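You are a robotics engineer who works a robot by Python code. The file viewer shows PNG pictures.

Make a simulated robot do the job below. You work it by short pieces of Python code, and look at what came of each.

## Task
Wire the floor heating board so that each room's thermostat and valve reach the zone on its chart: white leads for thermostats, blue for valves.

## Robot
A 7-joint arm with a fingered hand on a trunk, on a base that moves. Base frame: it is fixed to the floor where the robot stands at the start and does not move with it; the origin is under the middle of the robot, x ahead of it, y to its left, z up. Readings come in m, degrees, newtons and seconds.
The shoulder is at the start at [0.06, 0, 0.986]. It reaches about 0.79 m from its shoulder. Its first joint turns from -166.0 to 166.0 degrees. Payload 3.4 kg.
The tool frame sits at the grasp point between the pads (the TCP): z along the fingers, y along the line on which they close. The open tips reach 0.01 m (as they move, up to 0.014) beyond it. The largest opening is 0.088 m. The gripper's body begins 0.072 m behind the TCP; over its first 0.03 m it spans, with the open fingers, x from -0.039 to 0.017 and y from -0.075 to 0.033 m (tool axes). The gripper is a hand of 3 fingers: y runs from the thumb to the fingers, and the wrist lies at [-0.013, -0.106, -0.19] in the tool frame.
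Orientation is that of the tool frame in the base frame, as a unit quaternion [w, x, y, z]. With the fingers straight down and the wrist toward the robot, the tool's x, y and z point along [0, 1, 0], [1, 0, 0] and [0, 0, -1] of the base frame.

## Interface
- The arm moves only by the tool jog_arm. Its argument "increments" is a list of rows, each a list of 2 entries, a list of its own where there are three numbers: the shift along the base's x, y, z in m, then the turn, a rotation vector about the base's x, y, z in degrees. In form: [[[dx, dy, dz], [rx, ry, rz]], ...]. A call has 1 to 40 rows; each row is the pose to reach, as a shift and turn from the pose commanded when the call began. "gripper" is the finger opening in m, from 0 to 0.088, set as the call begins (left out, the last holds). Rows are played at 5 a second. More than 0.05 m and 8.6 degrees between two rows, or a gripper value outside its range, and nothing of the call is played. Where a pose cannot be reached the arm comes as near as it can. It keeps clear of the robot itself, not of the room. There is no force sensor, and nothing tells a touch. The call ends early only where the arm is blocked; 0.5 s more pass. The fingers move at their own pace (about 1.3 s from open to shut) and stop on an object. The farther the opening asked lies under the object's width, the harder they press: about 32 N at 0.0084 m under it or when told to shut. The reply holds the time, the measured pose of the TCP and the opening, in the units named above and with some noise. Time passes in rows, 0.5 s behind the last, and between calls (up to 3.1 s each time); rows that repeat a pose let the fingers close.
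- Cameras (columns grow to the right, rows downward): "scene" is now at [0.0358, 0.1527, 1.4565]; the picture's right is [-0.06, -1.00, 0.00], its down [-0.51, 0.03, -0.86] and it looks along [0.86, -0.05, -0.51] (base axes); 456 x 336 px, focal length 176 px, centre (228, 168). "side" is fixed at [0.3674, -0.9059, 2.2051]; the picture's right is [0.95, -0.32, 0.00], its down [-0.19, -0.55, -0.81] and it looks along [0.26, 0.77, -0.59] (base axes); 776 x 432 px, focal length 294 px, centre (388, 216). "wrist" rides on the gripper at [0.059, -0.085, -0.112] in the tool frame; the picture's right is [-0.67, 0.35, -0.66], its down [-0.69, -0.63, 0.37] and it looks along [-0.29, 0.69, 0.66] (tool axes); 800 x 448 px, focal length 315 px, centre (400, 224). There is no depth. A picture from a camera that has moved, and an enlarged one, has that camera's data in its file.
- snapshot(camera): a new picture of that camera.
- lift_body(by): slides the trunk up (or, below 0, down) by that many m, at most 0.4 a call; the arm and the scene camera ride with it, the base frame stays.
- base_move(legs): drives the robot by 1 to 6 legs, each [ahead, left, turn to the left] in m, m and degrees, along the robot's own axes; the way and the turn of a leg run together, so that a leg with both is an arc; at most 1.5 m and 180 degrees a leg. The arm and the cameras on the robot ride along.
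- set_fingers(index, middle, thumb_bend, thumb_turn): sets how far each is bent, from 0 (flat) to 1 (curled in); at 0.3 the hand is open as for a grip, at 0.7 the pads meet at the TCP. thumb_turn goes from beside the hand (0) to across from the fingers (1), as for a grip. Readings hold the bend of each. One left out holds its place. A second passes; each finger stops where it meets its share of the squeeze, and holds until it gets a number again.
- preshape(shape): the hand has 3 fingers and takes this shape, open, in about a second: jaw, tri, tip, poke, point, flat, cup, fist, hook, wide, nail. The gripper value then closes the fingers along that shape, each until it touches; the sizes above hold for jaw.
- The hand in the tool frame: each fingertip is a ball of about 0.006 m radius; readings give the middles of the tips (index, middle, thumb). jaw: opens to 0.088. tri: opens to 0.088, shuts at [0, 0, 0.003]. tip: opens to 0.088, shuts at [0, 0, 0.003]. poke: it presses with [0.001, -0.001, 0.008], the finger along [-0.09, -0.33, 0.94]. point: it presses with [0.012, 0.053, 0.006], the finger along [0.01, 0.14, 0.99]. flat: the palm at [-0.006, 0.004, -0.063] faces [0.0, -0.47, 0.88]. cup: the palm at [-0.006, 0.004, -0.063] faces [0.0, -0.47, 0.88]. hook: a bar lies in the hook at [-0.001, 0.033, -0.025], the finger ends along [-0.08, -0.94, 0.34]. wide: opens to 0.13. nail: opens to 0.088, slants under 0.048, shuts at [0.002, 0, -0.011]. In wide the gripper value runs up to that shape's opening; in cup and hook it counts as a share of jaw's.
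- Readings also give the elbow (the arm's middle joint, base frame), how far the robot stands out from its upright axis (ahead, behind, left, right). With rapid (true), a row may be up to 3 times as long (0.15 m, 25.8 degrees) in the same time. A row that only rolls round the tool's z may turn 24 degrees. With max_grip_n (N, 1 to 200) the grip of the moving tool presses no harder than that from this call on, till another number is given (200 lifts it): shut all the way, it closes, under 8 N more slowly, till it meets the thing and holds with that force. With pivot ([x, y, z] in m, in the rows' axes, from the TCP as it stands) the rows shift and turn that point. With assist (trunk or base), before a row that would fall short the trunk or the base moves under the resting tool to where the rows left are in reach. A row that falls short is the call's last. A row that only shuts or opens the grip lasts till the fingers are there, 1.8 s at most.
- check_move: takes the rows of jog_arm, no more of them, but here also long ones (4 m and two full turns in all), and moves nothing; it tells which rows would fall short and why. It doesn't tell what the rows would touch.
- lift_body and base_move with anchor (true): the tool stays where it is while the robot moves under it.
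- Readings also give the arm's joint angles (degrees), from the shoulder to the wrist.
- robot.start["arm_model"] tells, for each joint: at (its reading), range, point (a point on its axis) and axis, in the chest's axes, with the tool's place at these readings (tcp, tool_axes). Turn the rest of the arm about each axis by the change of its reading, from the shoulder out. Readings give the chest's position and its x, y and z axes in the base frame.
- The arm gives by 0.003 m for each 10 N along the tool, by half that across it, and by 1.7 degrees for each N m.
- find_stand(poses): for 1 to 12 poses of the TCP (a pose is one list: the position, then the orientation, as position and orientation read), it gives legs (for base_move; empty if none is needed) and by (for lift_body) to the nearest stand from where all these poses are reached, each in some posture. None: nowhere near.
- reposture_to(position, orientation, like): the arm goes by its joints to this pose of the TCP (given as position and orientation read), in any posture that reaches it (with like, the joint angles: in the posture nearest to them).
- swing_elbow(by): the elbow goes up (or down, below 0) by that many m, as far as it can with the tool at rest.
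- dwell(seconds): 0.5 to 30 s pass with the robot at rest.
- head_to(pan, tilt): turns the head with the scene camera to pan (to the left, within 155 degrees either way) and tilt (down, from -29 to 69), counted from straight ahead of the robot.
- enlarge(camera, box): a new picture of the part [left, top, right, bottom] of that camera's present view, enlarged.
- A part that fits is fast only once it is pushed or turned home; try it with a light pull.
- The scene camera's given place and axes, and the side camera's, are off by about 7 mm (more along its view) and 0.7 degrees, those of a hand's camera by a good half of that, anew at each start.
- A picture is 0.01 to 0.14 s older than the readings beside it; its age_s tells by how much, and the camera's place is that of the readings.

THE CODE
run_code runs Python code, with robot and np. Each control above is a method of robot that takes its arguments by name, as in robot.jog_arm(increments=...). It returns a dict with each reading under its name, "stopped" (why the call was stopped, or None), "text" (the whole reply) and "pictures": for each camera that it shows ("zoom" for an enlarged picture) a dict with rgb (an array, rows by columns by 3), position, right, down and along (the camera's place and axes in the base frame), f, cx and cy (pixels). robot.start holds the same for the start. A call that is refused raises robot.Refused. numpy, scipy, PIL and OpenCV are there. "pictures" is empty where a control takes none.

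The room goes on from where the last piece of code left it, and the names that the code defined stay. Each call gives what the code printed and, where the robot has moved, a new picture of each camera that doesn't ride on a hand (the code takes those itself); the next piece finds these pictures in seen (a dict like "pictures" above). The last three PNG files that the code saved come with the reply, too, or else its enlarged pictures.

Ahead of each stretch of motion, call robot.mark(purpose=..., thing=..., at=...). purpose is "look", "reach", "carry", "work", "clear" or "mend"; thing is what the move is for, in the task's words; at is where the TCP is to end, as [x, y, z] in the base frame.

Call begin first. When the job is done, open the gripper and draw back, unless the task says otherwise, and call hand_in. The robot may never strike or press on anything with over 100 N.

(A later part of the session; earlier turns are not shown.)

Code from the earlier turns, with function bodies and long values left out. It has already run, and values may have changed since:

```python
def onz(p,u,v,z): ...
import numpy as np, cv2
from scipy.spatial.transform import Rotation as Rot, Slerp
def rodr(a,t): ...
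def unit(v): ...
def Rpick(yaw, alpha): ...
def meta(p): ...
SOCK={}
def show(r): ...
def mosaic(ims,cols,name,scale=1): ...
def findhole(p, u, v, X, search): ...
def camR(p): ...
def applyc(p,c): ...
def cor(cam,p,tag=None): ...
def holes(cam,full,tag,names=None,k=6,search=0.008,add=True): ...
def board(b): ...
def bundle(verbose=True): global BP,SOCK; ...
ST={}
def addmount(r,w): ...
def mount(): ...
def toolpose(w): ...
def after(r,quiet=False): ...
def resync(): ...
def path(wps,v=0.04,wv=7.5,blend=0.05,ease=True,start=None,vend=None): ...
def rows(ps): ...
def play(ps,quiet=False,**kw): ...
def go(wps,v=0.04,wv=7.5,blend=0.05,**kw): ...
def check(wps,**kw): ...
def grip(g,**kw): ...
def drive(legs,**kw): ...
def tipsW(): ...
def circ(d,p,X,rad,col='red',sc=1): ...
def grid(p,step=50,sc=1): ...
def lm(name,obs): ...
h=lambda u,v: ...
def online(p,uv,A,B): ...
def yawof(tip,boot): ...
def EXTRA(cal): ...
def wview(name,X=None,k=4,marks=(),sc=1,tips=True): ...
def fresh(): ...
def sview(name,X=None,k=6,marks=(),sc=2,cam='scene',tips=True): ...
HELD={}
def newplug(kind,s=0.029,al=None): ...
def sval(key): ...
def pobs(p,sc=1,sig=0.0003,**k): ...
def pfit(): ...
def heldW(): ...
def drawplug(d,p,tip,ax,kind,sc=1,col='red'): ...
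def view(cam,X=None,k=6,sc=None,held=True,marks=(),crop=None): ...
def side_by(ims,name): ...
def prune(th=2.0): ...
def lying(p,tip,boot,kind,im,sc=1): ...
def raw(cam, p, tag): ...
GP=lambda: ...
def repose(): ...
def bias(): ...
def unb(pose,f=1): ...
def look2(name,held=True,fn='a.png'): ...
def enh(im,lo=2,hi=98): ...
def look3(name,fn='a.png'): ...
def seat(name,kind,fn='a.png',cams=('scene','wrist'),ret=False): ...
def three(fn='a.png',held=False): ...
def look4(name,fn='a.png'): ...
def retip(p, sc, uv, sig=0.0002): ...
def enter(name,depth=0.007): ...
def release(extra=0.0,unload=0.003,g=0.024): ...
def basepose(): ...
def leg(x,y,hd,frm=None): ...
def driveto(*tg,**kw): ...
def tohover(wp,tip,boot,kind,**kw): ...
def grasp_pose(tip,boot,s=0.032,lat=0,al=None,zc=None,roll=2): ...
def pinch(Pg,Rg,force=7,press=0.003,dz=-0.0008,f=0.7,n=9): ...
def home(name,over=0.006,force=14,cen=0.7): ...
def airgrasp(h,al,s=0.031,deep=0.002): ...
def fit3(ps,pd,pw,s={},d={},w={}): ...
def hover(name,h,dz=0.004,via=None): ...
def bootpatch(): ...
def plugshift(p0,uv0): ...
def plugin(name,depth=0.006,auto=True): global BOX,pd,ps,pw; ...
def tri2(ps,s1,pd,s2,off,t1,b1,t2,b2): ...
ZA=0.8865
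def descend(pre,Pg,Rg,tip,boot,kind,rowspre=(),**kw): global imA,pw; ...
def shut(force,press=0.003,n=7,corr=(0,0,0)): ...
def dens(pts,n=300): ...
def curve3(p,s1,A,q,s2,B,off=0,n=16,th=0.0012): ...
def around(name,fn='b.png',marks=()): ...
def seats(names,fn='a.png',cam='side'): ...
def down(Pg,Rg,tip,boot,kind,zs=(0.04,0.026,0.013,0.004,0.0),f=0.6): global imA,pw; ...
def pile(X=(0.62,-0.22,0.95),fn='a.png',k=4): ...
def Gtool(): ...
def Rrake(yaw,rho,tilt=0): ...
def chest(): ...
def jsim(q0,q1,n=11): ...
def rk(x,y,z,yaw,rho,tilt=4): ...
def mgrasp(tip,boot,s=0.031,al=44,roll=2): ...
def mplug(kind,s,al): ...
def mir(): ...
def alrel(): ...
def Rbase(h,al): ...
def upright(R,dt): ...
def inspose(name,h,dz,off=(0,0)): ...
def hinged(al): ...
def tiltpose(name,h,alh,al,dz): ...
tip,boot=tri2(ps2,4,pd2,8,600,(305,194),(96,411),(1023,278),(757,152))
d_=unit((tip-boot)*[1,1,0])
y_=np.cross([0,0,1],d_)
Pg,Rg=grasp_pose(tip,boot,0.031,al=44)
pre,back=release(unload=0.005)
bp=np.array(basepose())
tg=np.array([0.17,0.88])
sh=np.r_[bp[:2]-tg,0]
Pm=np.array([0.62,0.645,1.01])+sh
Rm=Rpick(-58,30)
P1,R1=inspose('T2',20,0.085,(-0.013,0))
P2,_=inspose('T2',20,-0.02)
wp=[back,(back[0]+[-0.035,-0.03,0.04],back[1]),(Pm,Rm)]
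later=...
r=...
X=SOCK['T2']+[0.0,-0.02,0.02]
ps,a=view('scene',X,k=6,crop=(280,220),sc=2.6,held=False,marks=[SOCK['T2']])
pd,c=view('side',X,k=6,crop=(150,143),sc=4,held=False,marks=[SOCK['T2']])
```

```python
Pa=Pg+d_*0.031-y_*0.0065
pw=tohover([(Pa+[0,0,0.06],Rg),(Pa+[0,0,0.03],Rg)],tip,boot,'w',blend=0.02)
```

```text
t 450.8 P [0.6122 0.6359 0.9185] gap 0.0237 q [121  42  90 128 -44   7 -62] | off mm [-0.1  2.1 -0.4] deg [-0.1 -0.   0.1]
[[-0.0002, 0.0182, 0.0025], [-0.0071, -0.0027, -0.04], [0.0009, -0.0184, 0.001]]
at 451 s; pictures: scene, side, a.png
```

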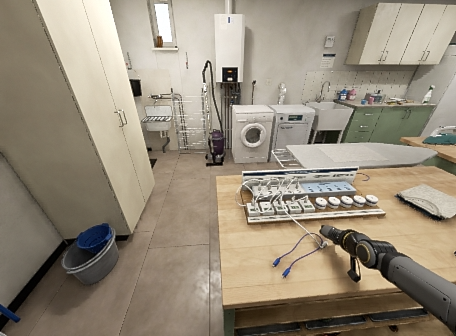

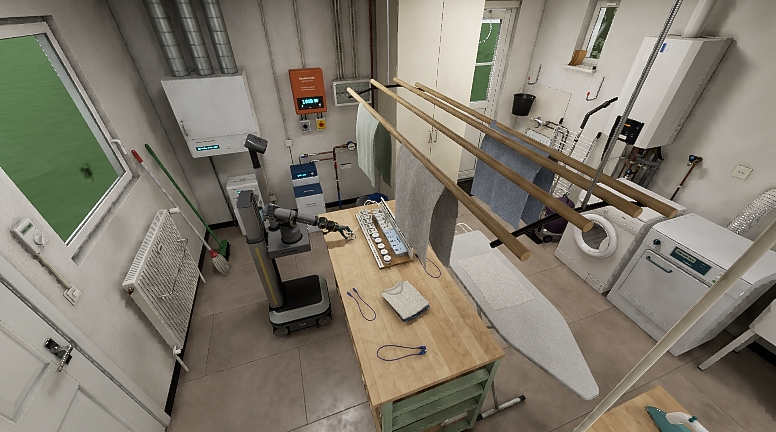

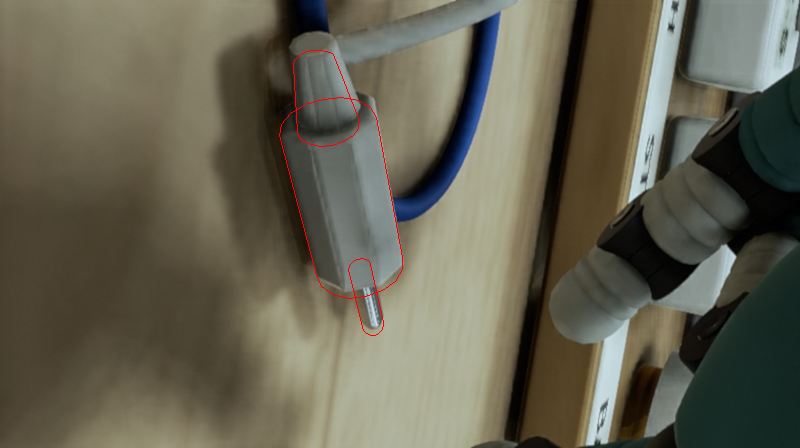

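```python
b_=(ST['P']-ST['cP'])*0.7;b_[2]=0.0012
pts=[(0.031,-0.0065,0.018),(0.032,-0.0065,0.007),(0.032,-0.0065,0.0005),(0.026,-0.005,0),(0.019,-0.0025,0),(0.011,0,0),(0.003,0.001,0),(-0.003,0.001,0),(-0.003,0.0005,0),(0,0,0)]
ps_=[(Pg-b_+d_*a+y_*l+[0,0,z],Rg) for a,l,z in pts]
r=robot.check_move(increments=rows(ps_));print(r['text'][:150])
play(ps_);e=ST['P']-Pg;print(np.round(tipsW()[0],4),np.round(tipsW()[2],4),'err',np.round(e*1e3,1))
pw,imA=view('wrist',GP(),k=5,crop=(450,448),held=False);lying(pw,tip,boot,'w',imA)
pd,c=view('side',(tip+boot)/2,crop=(70,56),sc=8,held=False);_,a=view('scene',(tip+boot)/2,crop=(112,112),sc=4,held=False);side_by([imA,enh(c,1,99.5),enh(a,1,99.5)],'a.png')
```

```text
every row is in reach
fingertips at the last pose, as now bent (base frame): [[0.616, 0.67, 0.887], [0.583, 0.676, 0.922], [0.587, 0.649, 0.885]]
t 453.4 P [0.6    0.6625 0.888 ] gap 0.0236 q [122  35  88 136 -43  -3 -60] | off mm [1.6 1.6 0.3] deg [-0.3  0.1  0.1]
[0.616  0.6717 0.8863] [0.5869 0.6497 0.8854] err [ 1.6  0.2 -0.9]
at 454 s; pictures: scene, side, a.png
```

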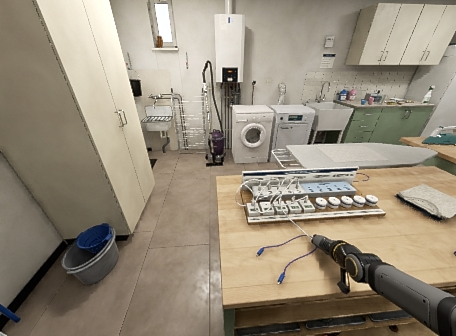

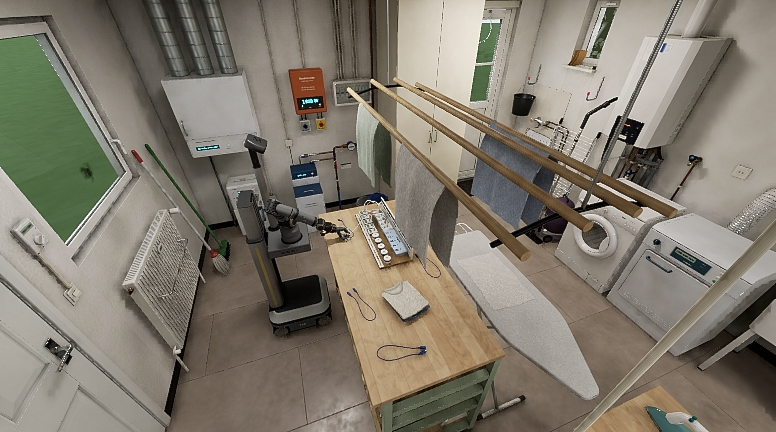

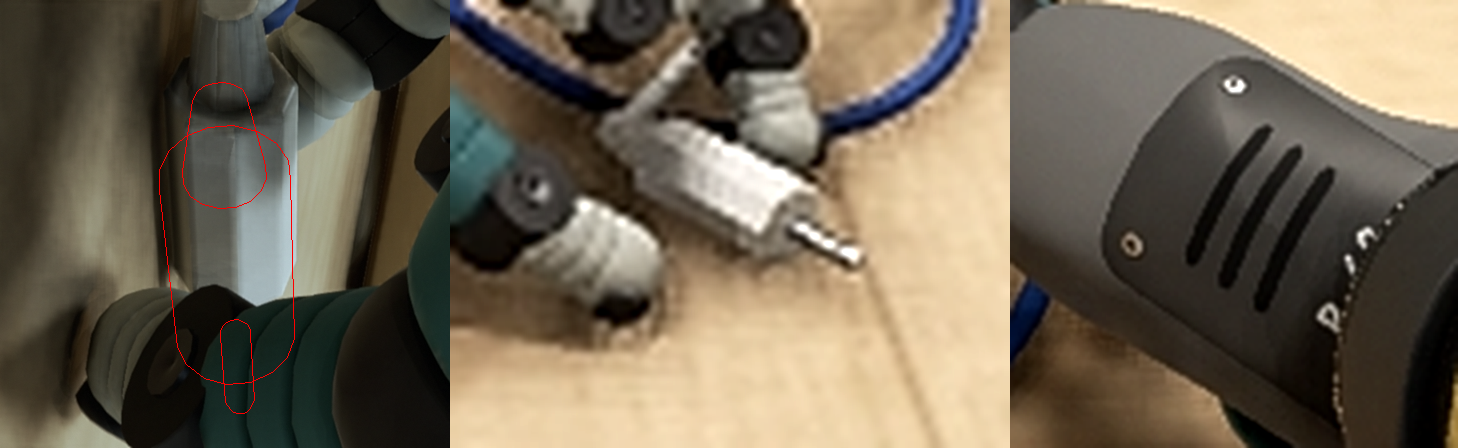

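```python
t_=onz(pd,409/8,260/8,ZA);bb=onz(pd,156/8,126/8,ZA+0.001);print(t_,bb,yawof(t_,bb),np.linalg.norm(t_-bb))
dd=unit((t_-bb)*[1,1,0]);yy=np.cross([0,0,1],dd)
for X in [tipsW()[0],tipsW()[2]]+[onz(pd,(u-450)/8,v/8,0.883) for u,v in [(500,50),(600,100),(740,130),(830,122),(900,92)]]: print(np.round(X,4),'s %.1f lat %.1f'%(-(X-t_)@dd*1e3,(X-t_)@yy*1e3))
pw,b=view('wrist',GP(),k=3,held=False);lying(pw,t_,bb,'w',b);enh(b,1,99.5).save('a.png')
```

```text
[0.6186 0.6425 0.8865] [0.5904 0.6821 0.8875] -54.609759876717504 0.04866108762719743
[0.616  0.6717 0.8863] s 25.3 lat 14.9
[0.5869 0.6497 0.8854] s 24.3 lat -21.6
[0.5801 0.7095 0.883 ] s 76.9 lat 7.5
[0.5916 0.6936 0.883 ] s 57.3 lat 7.6
[0.6094 0.6804 0.883 ] s 36.3 lat 14.5
[0.6221 0.678  0.883 ] s 26.9 lat 23.5
[0.6333 0.6814 0.883 ] s 23.2 lat 34.5
at 454 s; pictures: a.png
```

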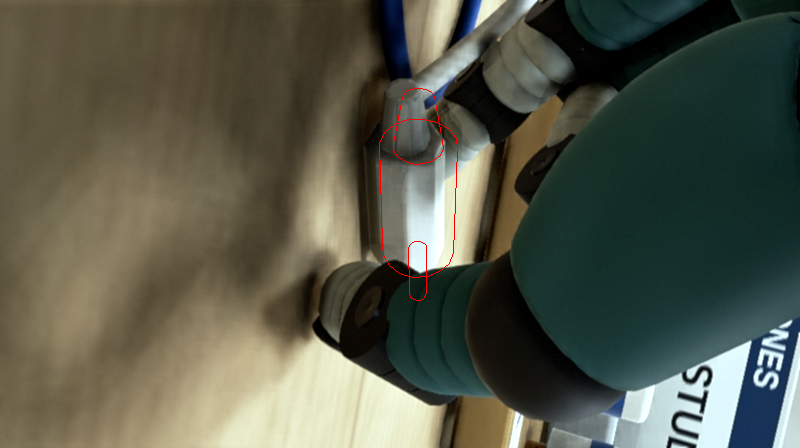

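```python
c0=ST['cP'].copy();play([(c0+(-dd*0.006+yy*0.003)*f,Rg) for f in (0.5,1.0)])
pd,c=view('side',(tip+boot)/2,crop=(70,56),sc=8,held=False)
pw,imA=view('wrist',GP(),k=5,crop=(450,448),held=False);lying(pw,t_,bb,'w',imA);lying(pd,t_,bb,'w',c,8);side_by([imA,enh(c,1,99.5)],'a.png')
for X in [tipsW()[0],tipsW()[2]]: print(np.round(X,4),'s %.1f lat %.1f'%(-(X-t_)@dd*1e3,(X-t_)@yy*1e3))
```

```text
t 454.7 P [0.5989 0.6675 0.8895] gap 0.0213 q [122  34  89 136 -42  -4 -59] | off mm [ 1.5 -0.   1.8] deg [-0.2  0.1  0.1]
[0.6149 0.6766 0.8878] s 30.0 lat 16.8
[0.5861 0.6541 0.8875] s 28.3 lat -19.7
at 455 s; pictures: scene, side, a.png
```

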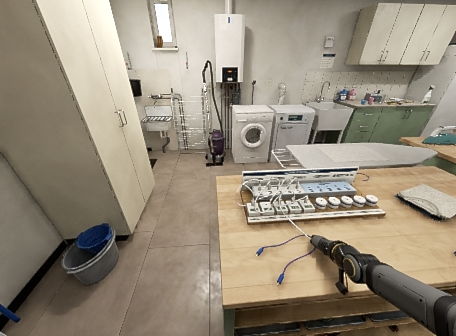

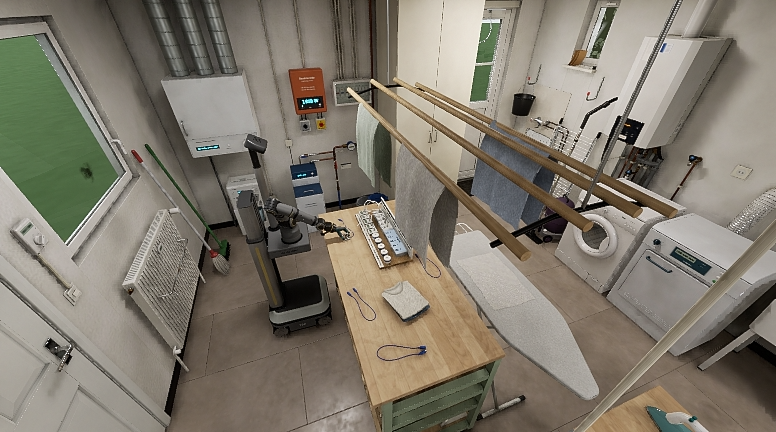

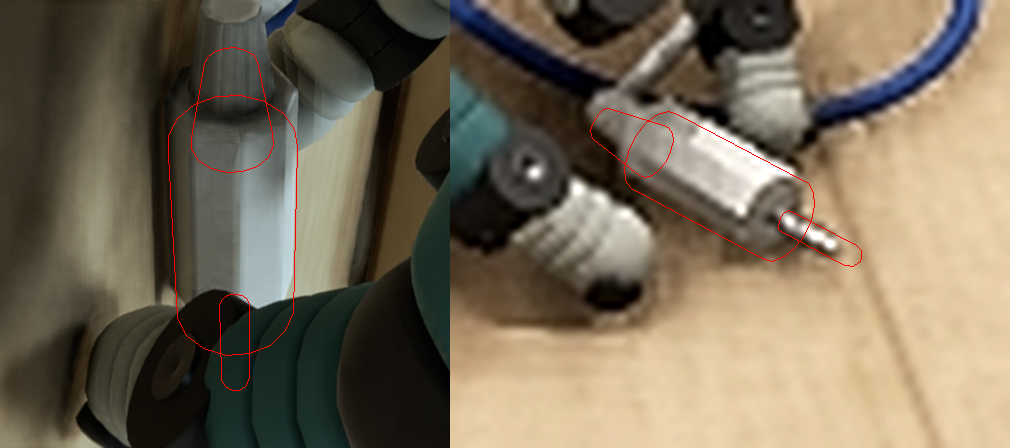

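```python
print(shut(9,corr=yy*0.001))
```

```text
t 456.9 P [0.5991 0.6704 0.8878] gap 0.0000 q [122  34  88 137 -42  -5 -59] | off mm [0.9 2.3 3.1] deg [-0.1 -0.3  0. ]
[[0.0007, 0.0092, 0.0055], [-0.0073, -0.0029, -0.0487], [-0.001, -0.0104, 0.0044]] [0.6086 0.6735 0.8837] [0.5933 0.6611 0.8849] gap 0.0197
True
at 457 s; pictures: scene, side, a.png
```

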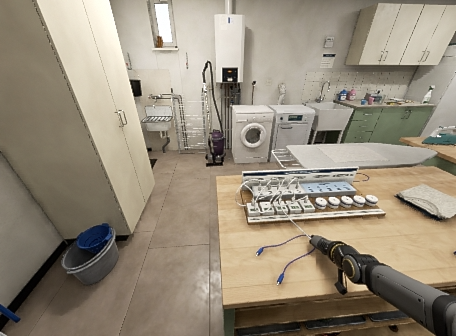

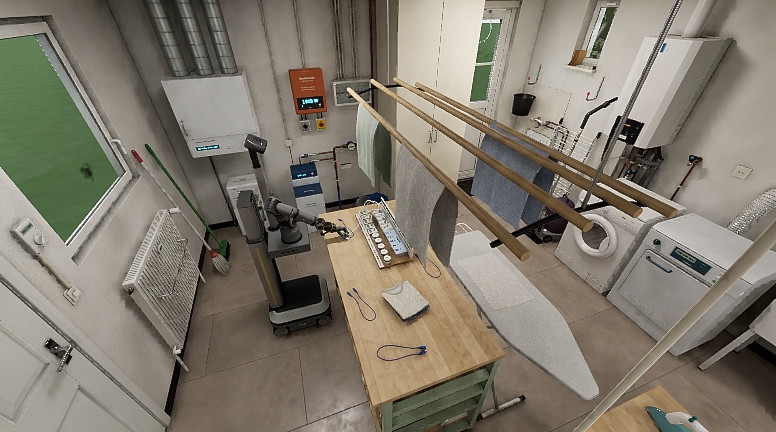

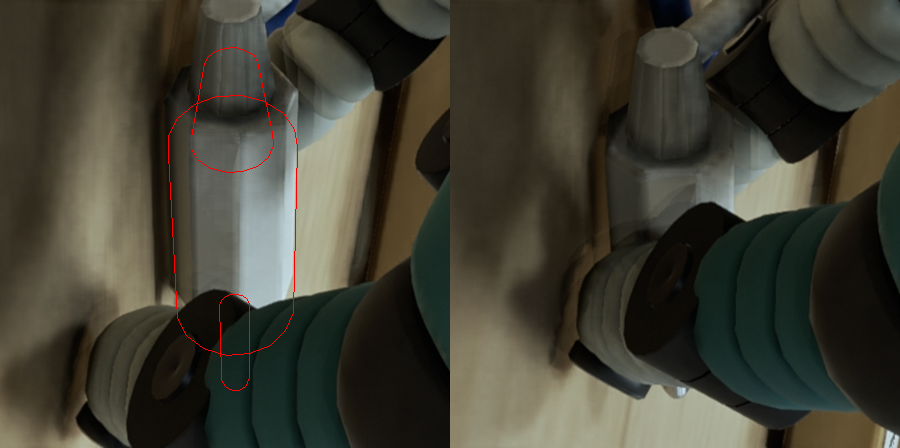

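```python
newplug('w',0.027,43);P1,R1=inspose('T2',20,0.075,(-0.013,0));c0=ST['cP'].copy()
robot.mark(purpose='carry',thing='white lead',at=inspose('T2',20,0.0)[0].tolist())
ps_=[(c0+[0,0,0.006],Rg),(c0+[0,0,0.017],Rg)]
ps_+=path([(c0+[0.005,0.01,0.07],Rpick(-65,35)),(np.array([0.66,0.75,1.04]),Rpick(-115,-10)),(P1+[-0.03,-0.01,0.018],Rpick(-155,-44)),(P1,R1)],start=ps_[-1],v=0.035,wv=7.5,blend=0.03)
r=robot.check_move(increments=rows(ps_+[(P1-[0,0,0.04],R1),(P1-[-0.013,0,0.08],R1),(P1-[-0.013,0,0.098],R1)]));print(len(ps_),r['text'])
if 'every row' in r['text']:
    play(ps_);print(ST['r']['fingertips']);ps,pd,pw=three(held=True);p1,p2,p3=around('T2')
```

```text
22 every row is in reach
fingertips at the last pose, as now bent (base frame): [[0.789, 0.819, 0.929], [0.744, 0.815, 0.96], [0.781, 0.837, 0.928]]
t 462.0 P [0.7703 0.8279 1.0299] gap 0.0000 q [127 -12 122 106 -39  18 119] | off mm [ 2.4  1.6 -0. ] deg [-0.  -0.1 -0.1]
[[0.001, 0.0066, 0.0039], [-0.0069, -0.0028, -0.0453], [-0.0019, -0.0125, 0.0042]]
at 462 s; pictures: scene, side, a.png, b.png
```

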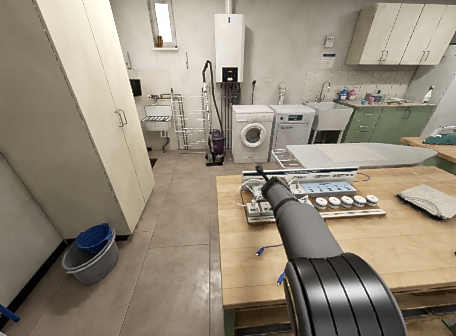

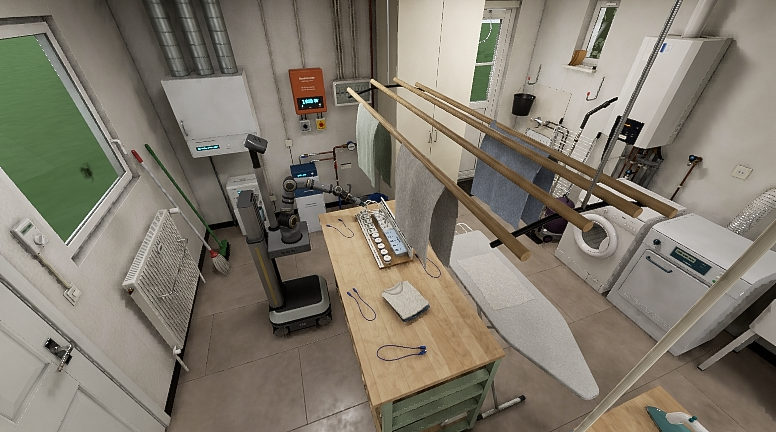

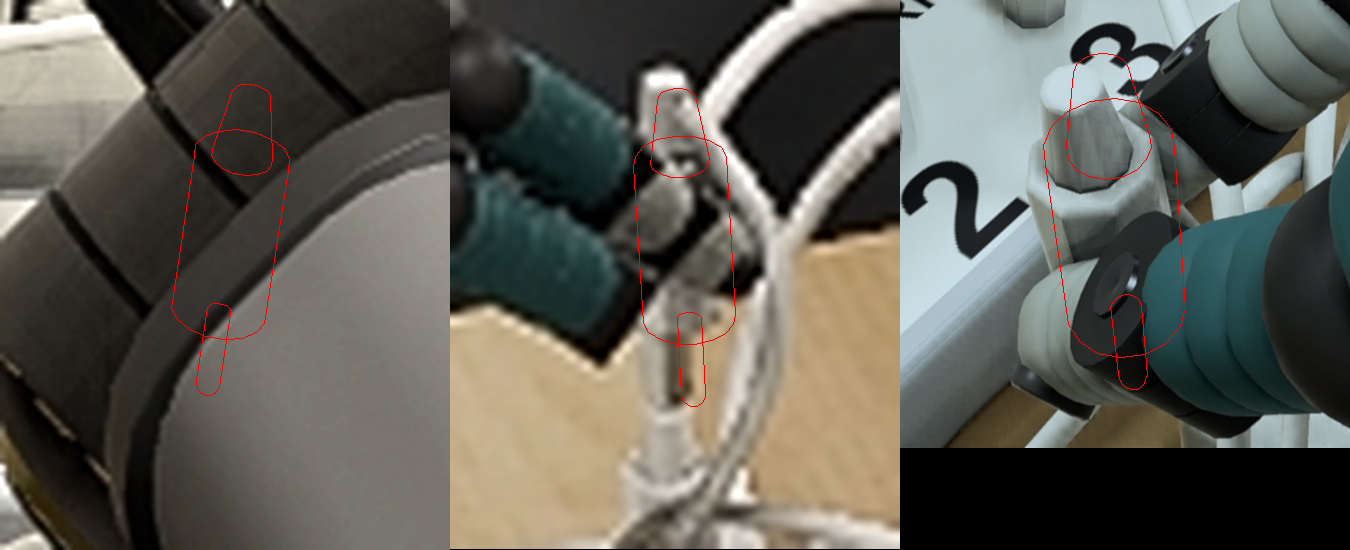

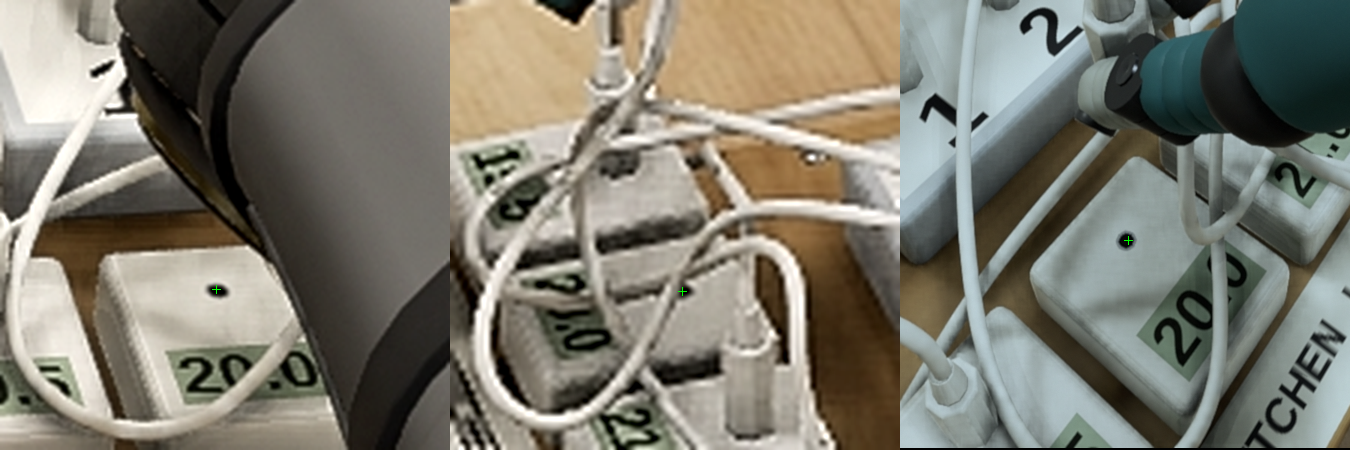

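```python
fit3(ps,pd,pw,{},dict(tip=(228,407),boot=(214,74)),dict(boot=(170,88),rear=(193,178)));print(alrel())
Pz,R1=inspose('T2',20,0.0);b_=(ST['P']-ST['cP'])*[0.6,0.6,0]
pts=[(-13,2,64),(-13,2,50),(-13,2,36),(-13,2,22),(-12,2,11),(-8,1,6),(-3,0,4.5),(0,0,4)]
ps_=[(Pz-b_+np.array(p_)*1e-3,Rot.from_rotvec(Rot.from_matrix(R1@ST['cR'].T).as_rotvec()*min(1,(i+1)/3)).as_matrix()@ST['cR']) for i,p_ in enumerate(pts)]
r=robot.check_move(increments=rows(ps_));print(r['text'][:100])
play(ps_);print(ST['r']['fingertips']);ps,pd,pw=look4('T2');p1,p2,p3=around('T2')
```

```text
tip(tool) mm [-21.   -0.7  20.6] sd [0.4 0.9 0.7] side 5.0 pitch 4.5 deg s 26.4 res [-0.4 -0.6 -0.   0.8  0.1  1.8 -0.3 -2.  -0.  -0.1 -0.2  1.1  0.4]
(array([0.7708, 0.8288, 1.0006]), array([-0.0416, -0.1088, -0.9932]))
38.53303667145906
every row is in reach
fingertips at the last pose, as now bent (base frame): [[0.789, 0.818, 0.955],
t 464.0 P [0.7815 0.8232 0.9566] gap 0.0000 q [135 -23 126 111 -32   1 124] | off mm [ 0.8  0.1 -0.9] deg [0.1 0.  0.2]
[[0.001, 0.0066, 0.0039], [-0.0069, -0.0028, -0.0453], [-0.0016, -0.0129, 0.0039]]
tip-hole mm [-0.7 -0.8  3.1] axis [-0.0003  0.0012 -1.    ]
at 464 s; pictures: scene, side, a.png, b.png
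```

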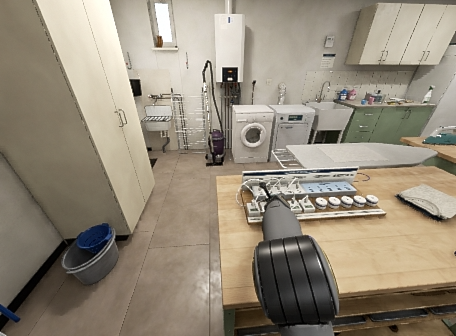

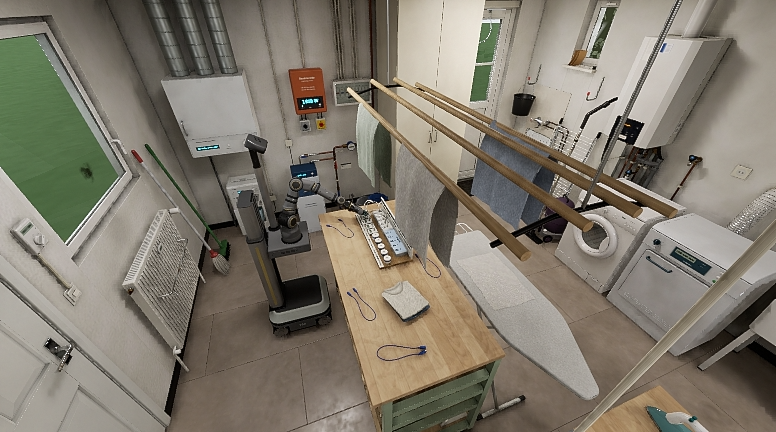

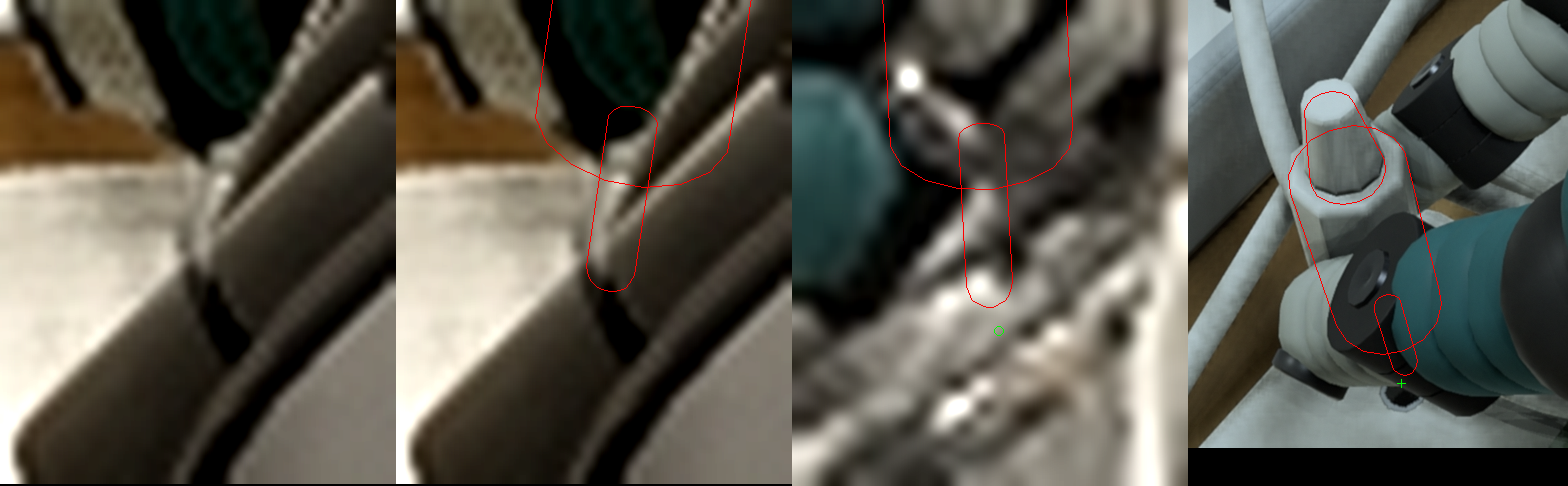

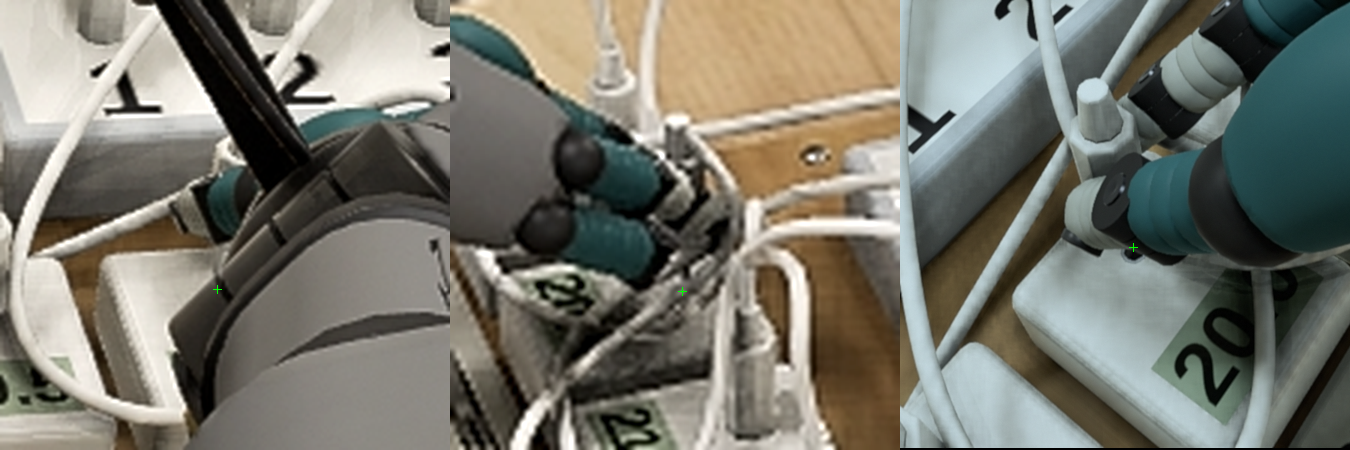

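```python
t,d=heldW();c0,R0=ST['cP'].copy(),ST['cR'].copy();off=ST['P']-c0;piv=t-off
ps_=[(piv+rodr([0,0,1],np.radians(a))@(c0-piv)+[0,0,0.001],rodr([0,0,1],np.radians(a))@R0) for a in (3,7,11)]
r=robot.check_move(increments=rows(ps_+[(ps_[-1][0]-[0,0,0.024],ps_[-1][1])]));print(r['text'][:100])
robot.mark(purpose='look',thing='white lead',at=ST['P'].tolist())
play(ps_);print(ST['r']['fingertips']);ps,pd,pw=look4('T2');p1,p2,p3=around('T2')
```

```text
every row is in reach
fingertips at the last pose, as now bent (base frame): [[0.79, 0.819, 0.932], 
t 465.2 P [0.7825 0.8228 0.9591] gap 0.0000 q [158 -17 148 110 -63  -6 139] | off mm [ 1.  -0.1  0.7] deg [-0.1 -0.1  0.1]
[[0.001, 0.0066, 0.0039], [-0.0069, -0.0028, -0.0453], [-0.0016, -0.0129, 0.0039]]
tip-hole mm [-0.5 -1.1  5.6] axis [ 0.001  -0.0022 -1.    ]
at 465 s; pictures: scene, side, a.png, b.png
```

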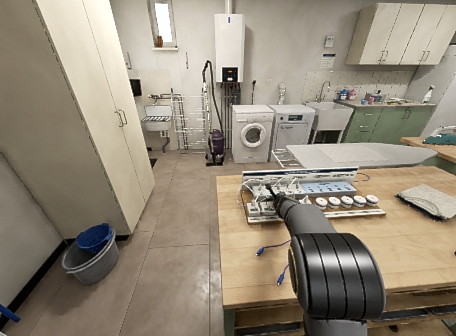

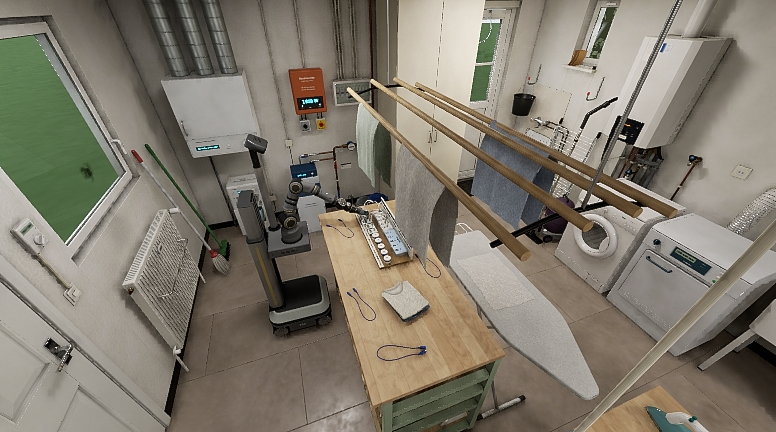

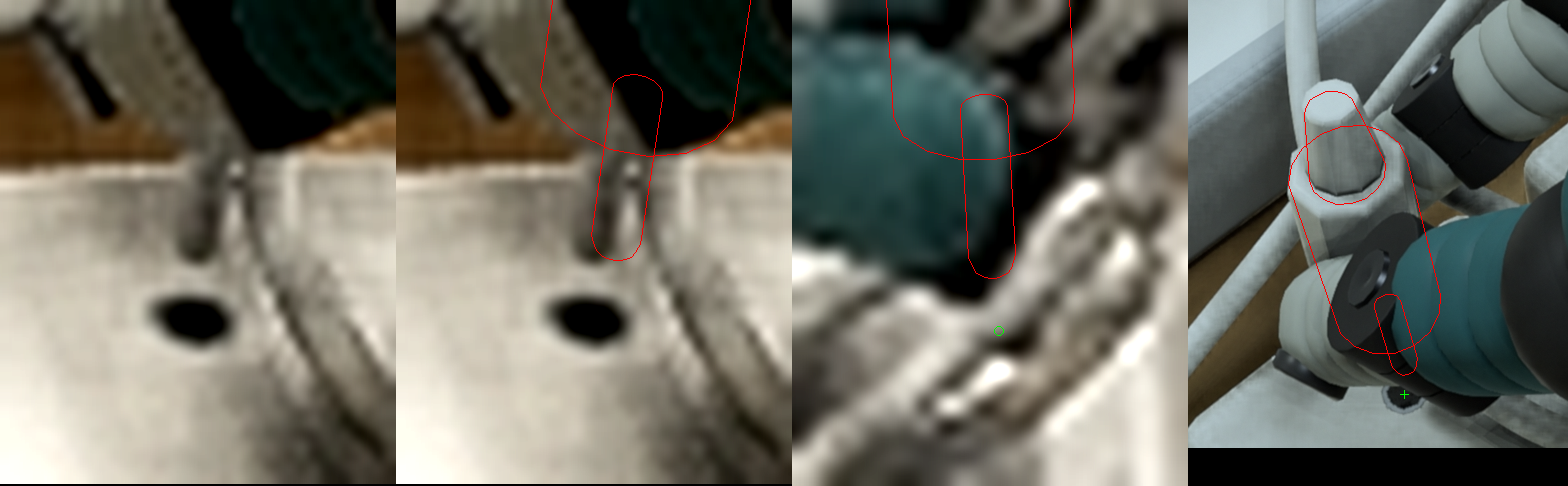

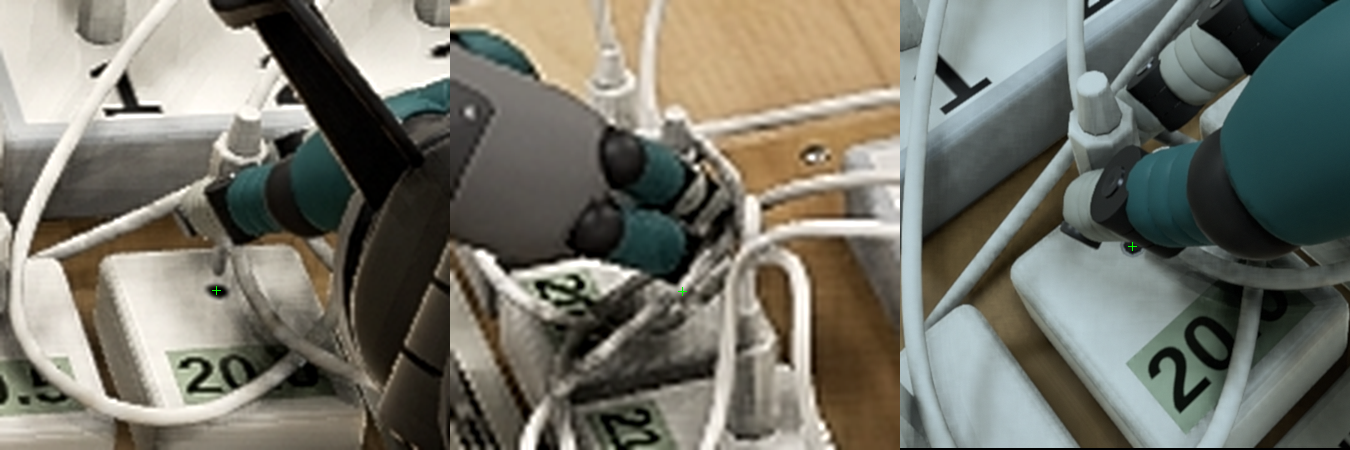

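```python
retip(ps,11,(196,262));print(np.round((heldW()[0]-SOCK['T2'])*1e3,1),alrel(),Gtool())
b_=ST['P']-ST['cP'];b_[2]=0.0;a0=alrel()
def hseq(name,h,seq,b_): 
    out=[]
    for alh,al_,dz in seq:
        P_,R_=tiltpose(name,h,alh,al_,dz);out.append((P_-b_,R_))
    return out
seq=[(a0,a0,z) for z in (0.003,0.0005,-0.002,-0.0045,-0.0065)]+[(a,a,-0.0065) for a in (43,49,55,61,67,72)]+[(72,72,z) for z in (-0.011,-0.016,-0.02)]
ps_=hseq('T2',31,seq,b_)
r=robot.check_move(increments=rows(ps_));print(r['text']);print(ST['r']['elbow'])
```

```text
retip [ 0.   1.4 -0.5]
[-0.4  0.3  5.1] 38.53303667145906 [ 0.0002 -0.0042  0.0047]
would fall short: row 7, 8, 9, 10, 11, 12, 13, 14 (row 7: joint 7 at its end (1 is at the shoulder); short by 0.001 m and 6.0 degrees; another posture of the arm reaches the last pose; with assist the robot looks for a place from which the rows are in reach)
fingertips at the last pose, as now bent (base frame): [[0.791, 0.819, 0.932], [0.769, 0.812, 0.978], [0.779, 0.835, 0.933]]
[0.3342, 0.8975, 1.2251]
at 465 s; pictures: scene, side
```

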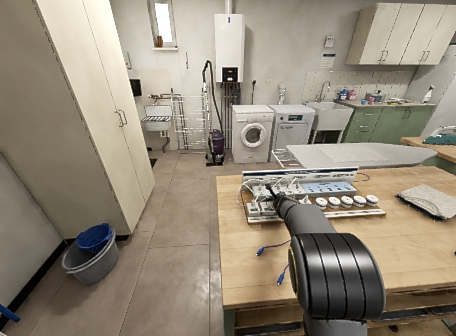

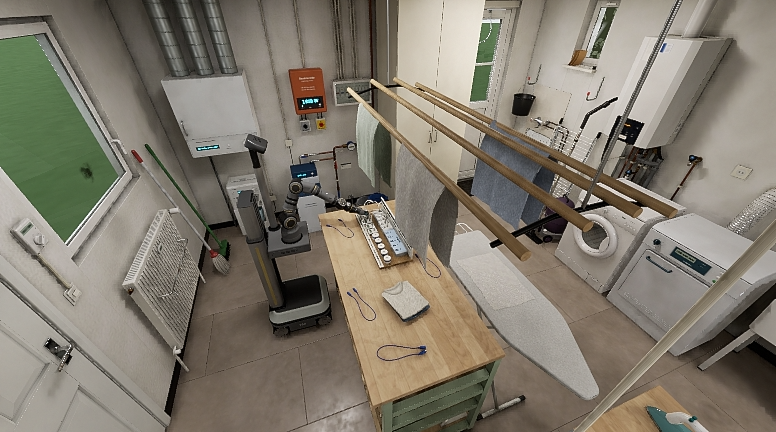

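```python
t,d=heldW();BOXX=t
enter('T2',depth=0.007);ps,pd,pw=look4('T2');p1,p2,p3=around('T2')
```

```text
shift [ 0.4 -0.3 -5.1]
t 467.0 P [0.7827 0.8231 0.9453] gap 0.0000 q [145 -23 132 111 -63 -12 145] | off mm [ 0.7  0.6 -0.1] deg [-0.2  0.   0.2]
[[0.0037, 0.0063, 0.0048], [-0.007, -0.002, -0.0478], [-0.0015, -0.0118, 0.0039]] [-0.3  0.6 -8.8]
tip-hole mm [-0.3  0.6 -8.8] axis [-0.0003 -0.0028 -1.    ]
at 467 s; pictures: scene, side, a.png, b.png
```

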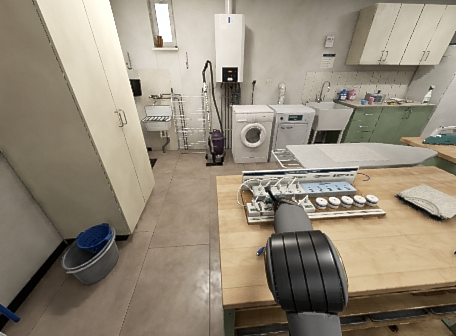

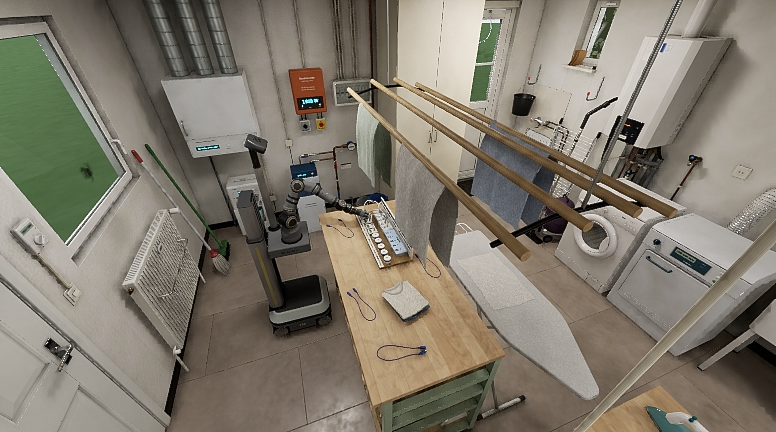

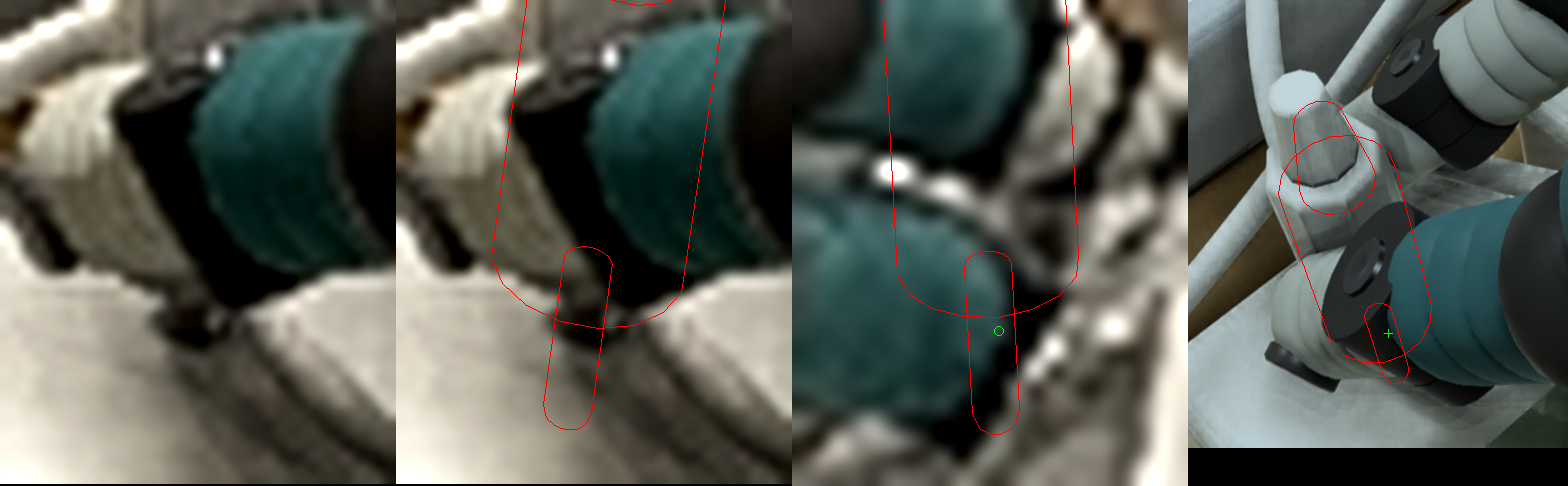

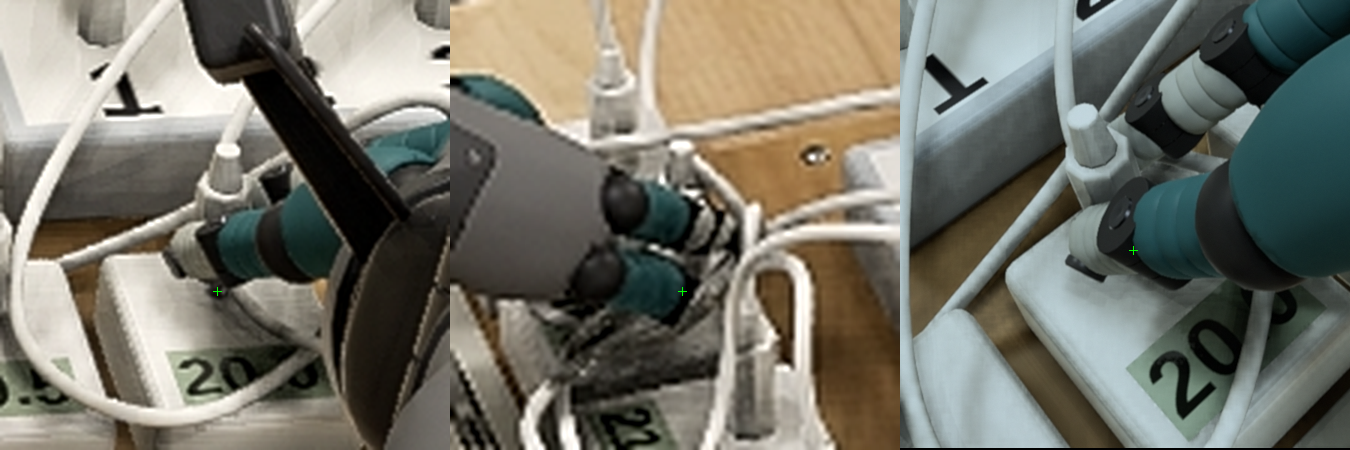

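```python
c0,R0=ST['cP'].copy(),ST['cR'].copy()
robot.mark(purpose='clear',thing='white lead',at=(c0-R0[:,2]*0.1).tolist())
ps_=[(c0,R0)]*2+[(c0-R0[:,2]*a+[0,0,z],R0) for a,z in [(0.005,0),(0.014,0.001),(0.028,0.003),(0.048,0.008),(0.07,0.018),(0.09,0.035),(0.10,0.05)]]
r=robot.check_move(increments=rows(ps_));print(r['text'][:200])
if 'every row' in r['text']:
    HELD.clear();play(ps_,gripper=0.021);p1,p2,p3=around('T2');seats(['T2','T3'])
```

```text
would fall short: row 7, 8, 9 (row 7: joint 7 at its end (1 is at the shoulder); short by 0.004 m and 0.0 degrees; another posture of the arm reaches the last pose; with assist the robot looks for a p
at 467 s; pictures: scene, side
```

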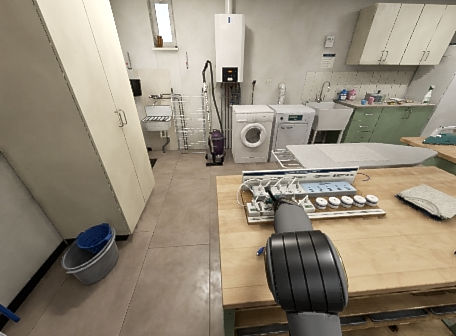

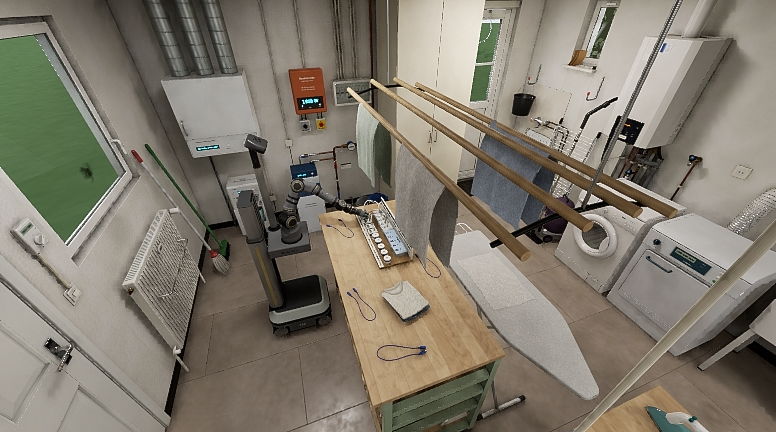

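```python
best=None
for dh,da in [(0,-12),(10,-12),(15,0),(20,-10),(-10,-10),(-15,0),(0,-20)]:
    ps_=[(c0,R0)]*2
    for a,z,f in [(0.005,0,0),(0.014,0.001,0.05),(0.028,0.003,0.2),(0.048,0.008,0.4),(0.07,0.018,0.6),(0.09,0.038,0.8),(0.105,0.06,1)]:
        ps_.append((c0-R0[:,2]*a+[0,0,z],rodr([0,0,1],np.radians(dh*f))@R0@rodr([0,1,0],np.radians(-da*f))))
    r=robot.check_move(increments=rows(ps_));print(dh,da,np.round(ps_[-1][1][2,2],2),r['text'][:90])
    if 'every row' in r['text'] and best is None: best=ps_
```

```text
0 -12 -0.45 every row is in reach
fingertips at the last pose, as now bent (base frame): [[0.726, 0.77
10 -12 -0.45 every row is in reach
fingertips at the last pose, as now bent (base frame): [[0.726, 0.77
15 0 -0.62 every row is in reach
fingertips at the last pose, as now bent (base frame): [[0.726, 0.77
20 -10 -0.48 every row is in reach
fingertips at the last pose, as now bent (base frame): [[0.726, 0.77
-10 -10 -0.48 every row is in reach
fingertips at the last pose, as now bent (base frame): [[0.725, 0.77
-15 0 -0.62 every row is in reach
fingertips at the last pose, as now bent (base frame): [[0.725, 0.77
0 -20 -0.32 every row is in reach
fingertips at the last pose, as now bent (base frame): [[0.726, 0.77
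at 467 s; pictures: scene, side
```

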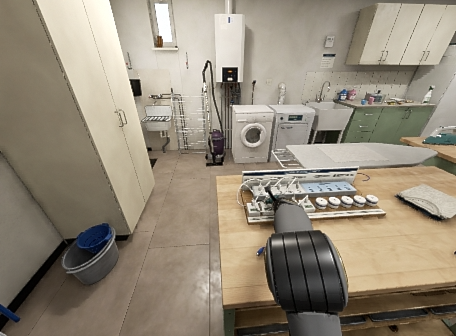

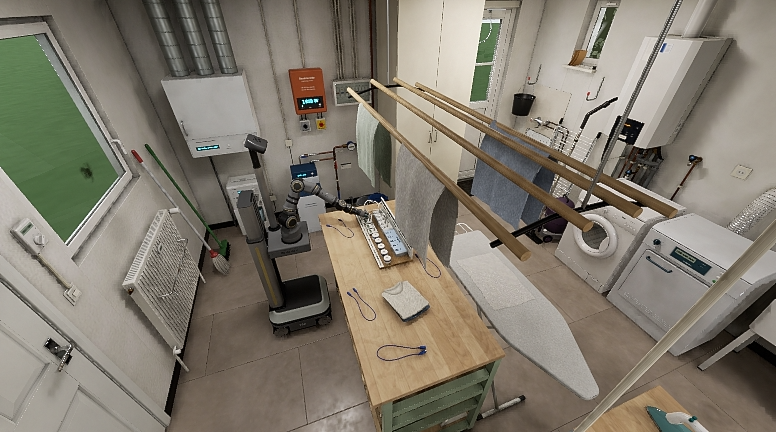

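```python
HELD.clear();play(best,gripper=0.021);p1,p2,p3=around('T2');seats(['T2','T3'])
```

```text
t 470.3 P [0.7147 0.7779 1.0693] gap 0.0211 q [ 143   10  128  120 -104   -4  170] | off mm [ 0.2  2.6 -1.2] deg [-0.6 -0.2  0.1]
at 470 s; pictures: scene, side, b.png, a.png
```

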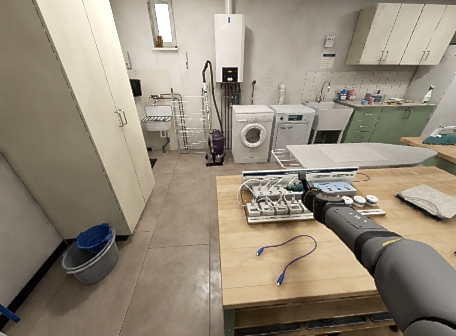

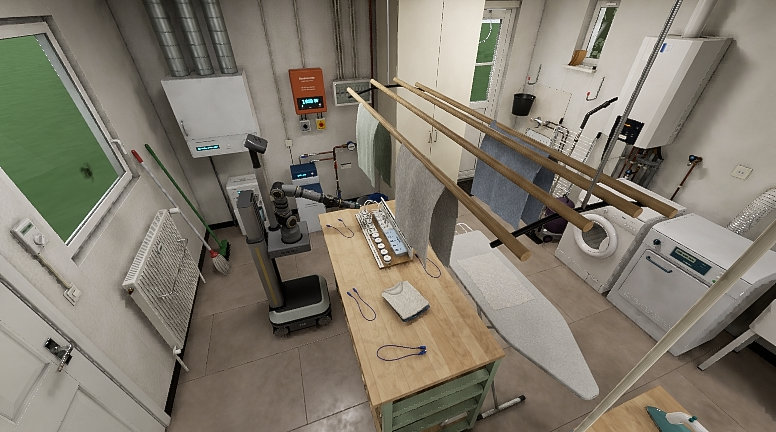

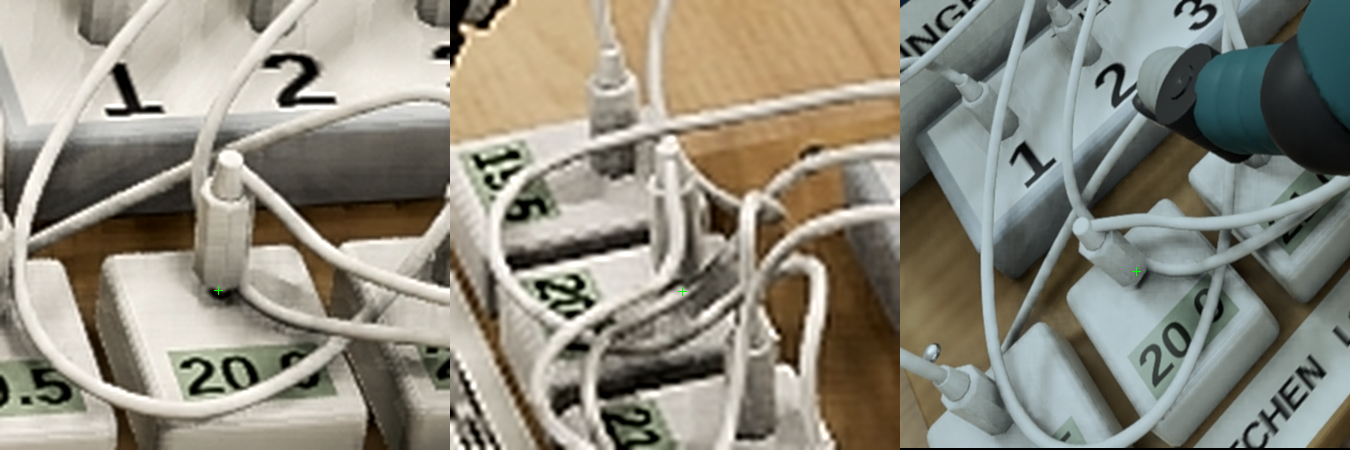

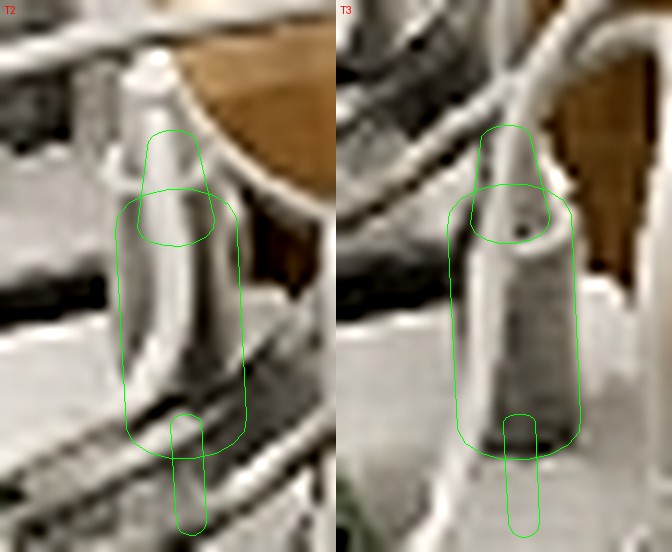

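```python
X=SOCK['T2']+[0.0,-0.012,0.022]
ps,a=view('scene',X,k=6,crop=(130,130),sc=5.5,held=False,marks=[SOCK['T2']])
pw,b=view('wrist',X,k=4,crop=(448,448),sc=1.6,held=False,marks=[SOCK['T2']])
side_by([enh(a,1,99.5),enh(b,1,99.5)],'a.png');print(a.size,b.size)
```

```text
(715, 715) (716, 716)
at 470 s; pictures: a.png
```

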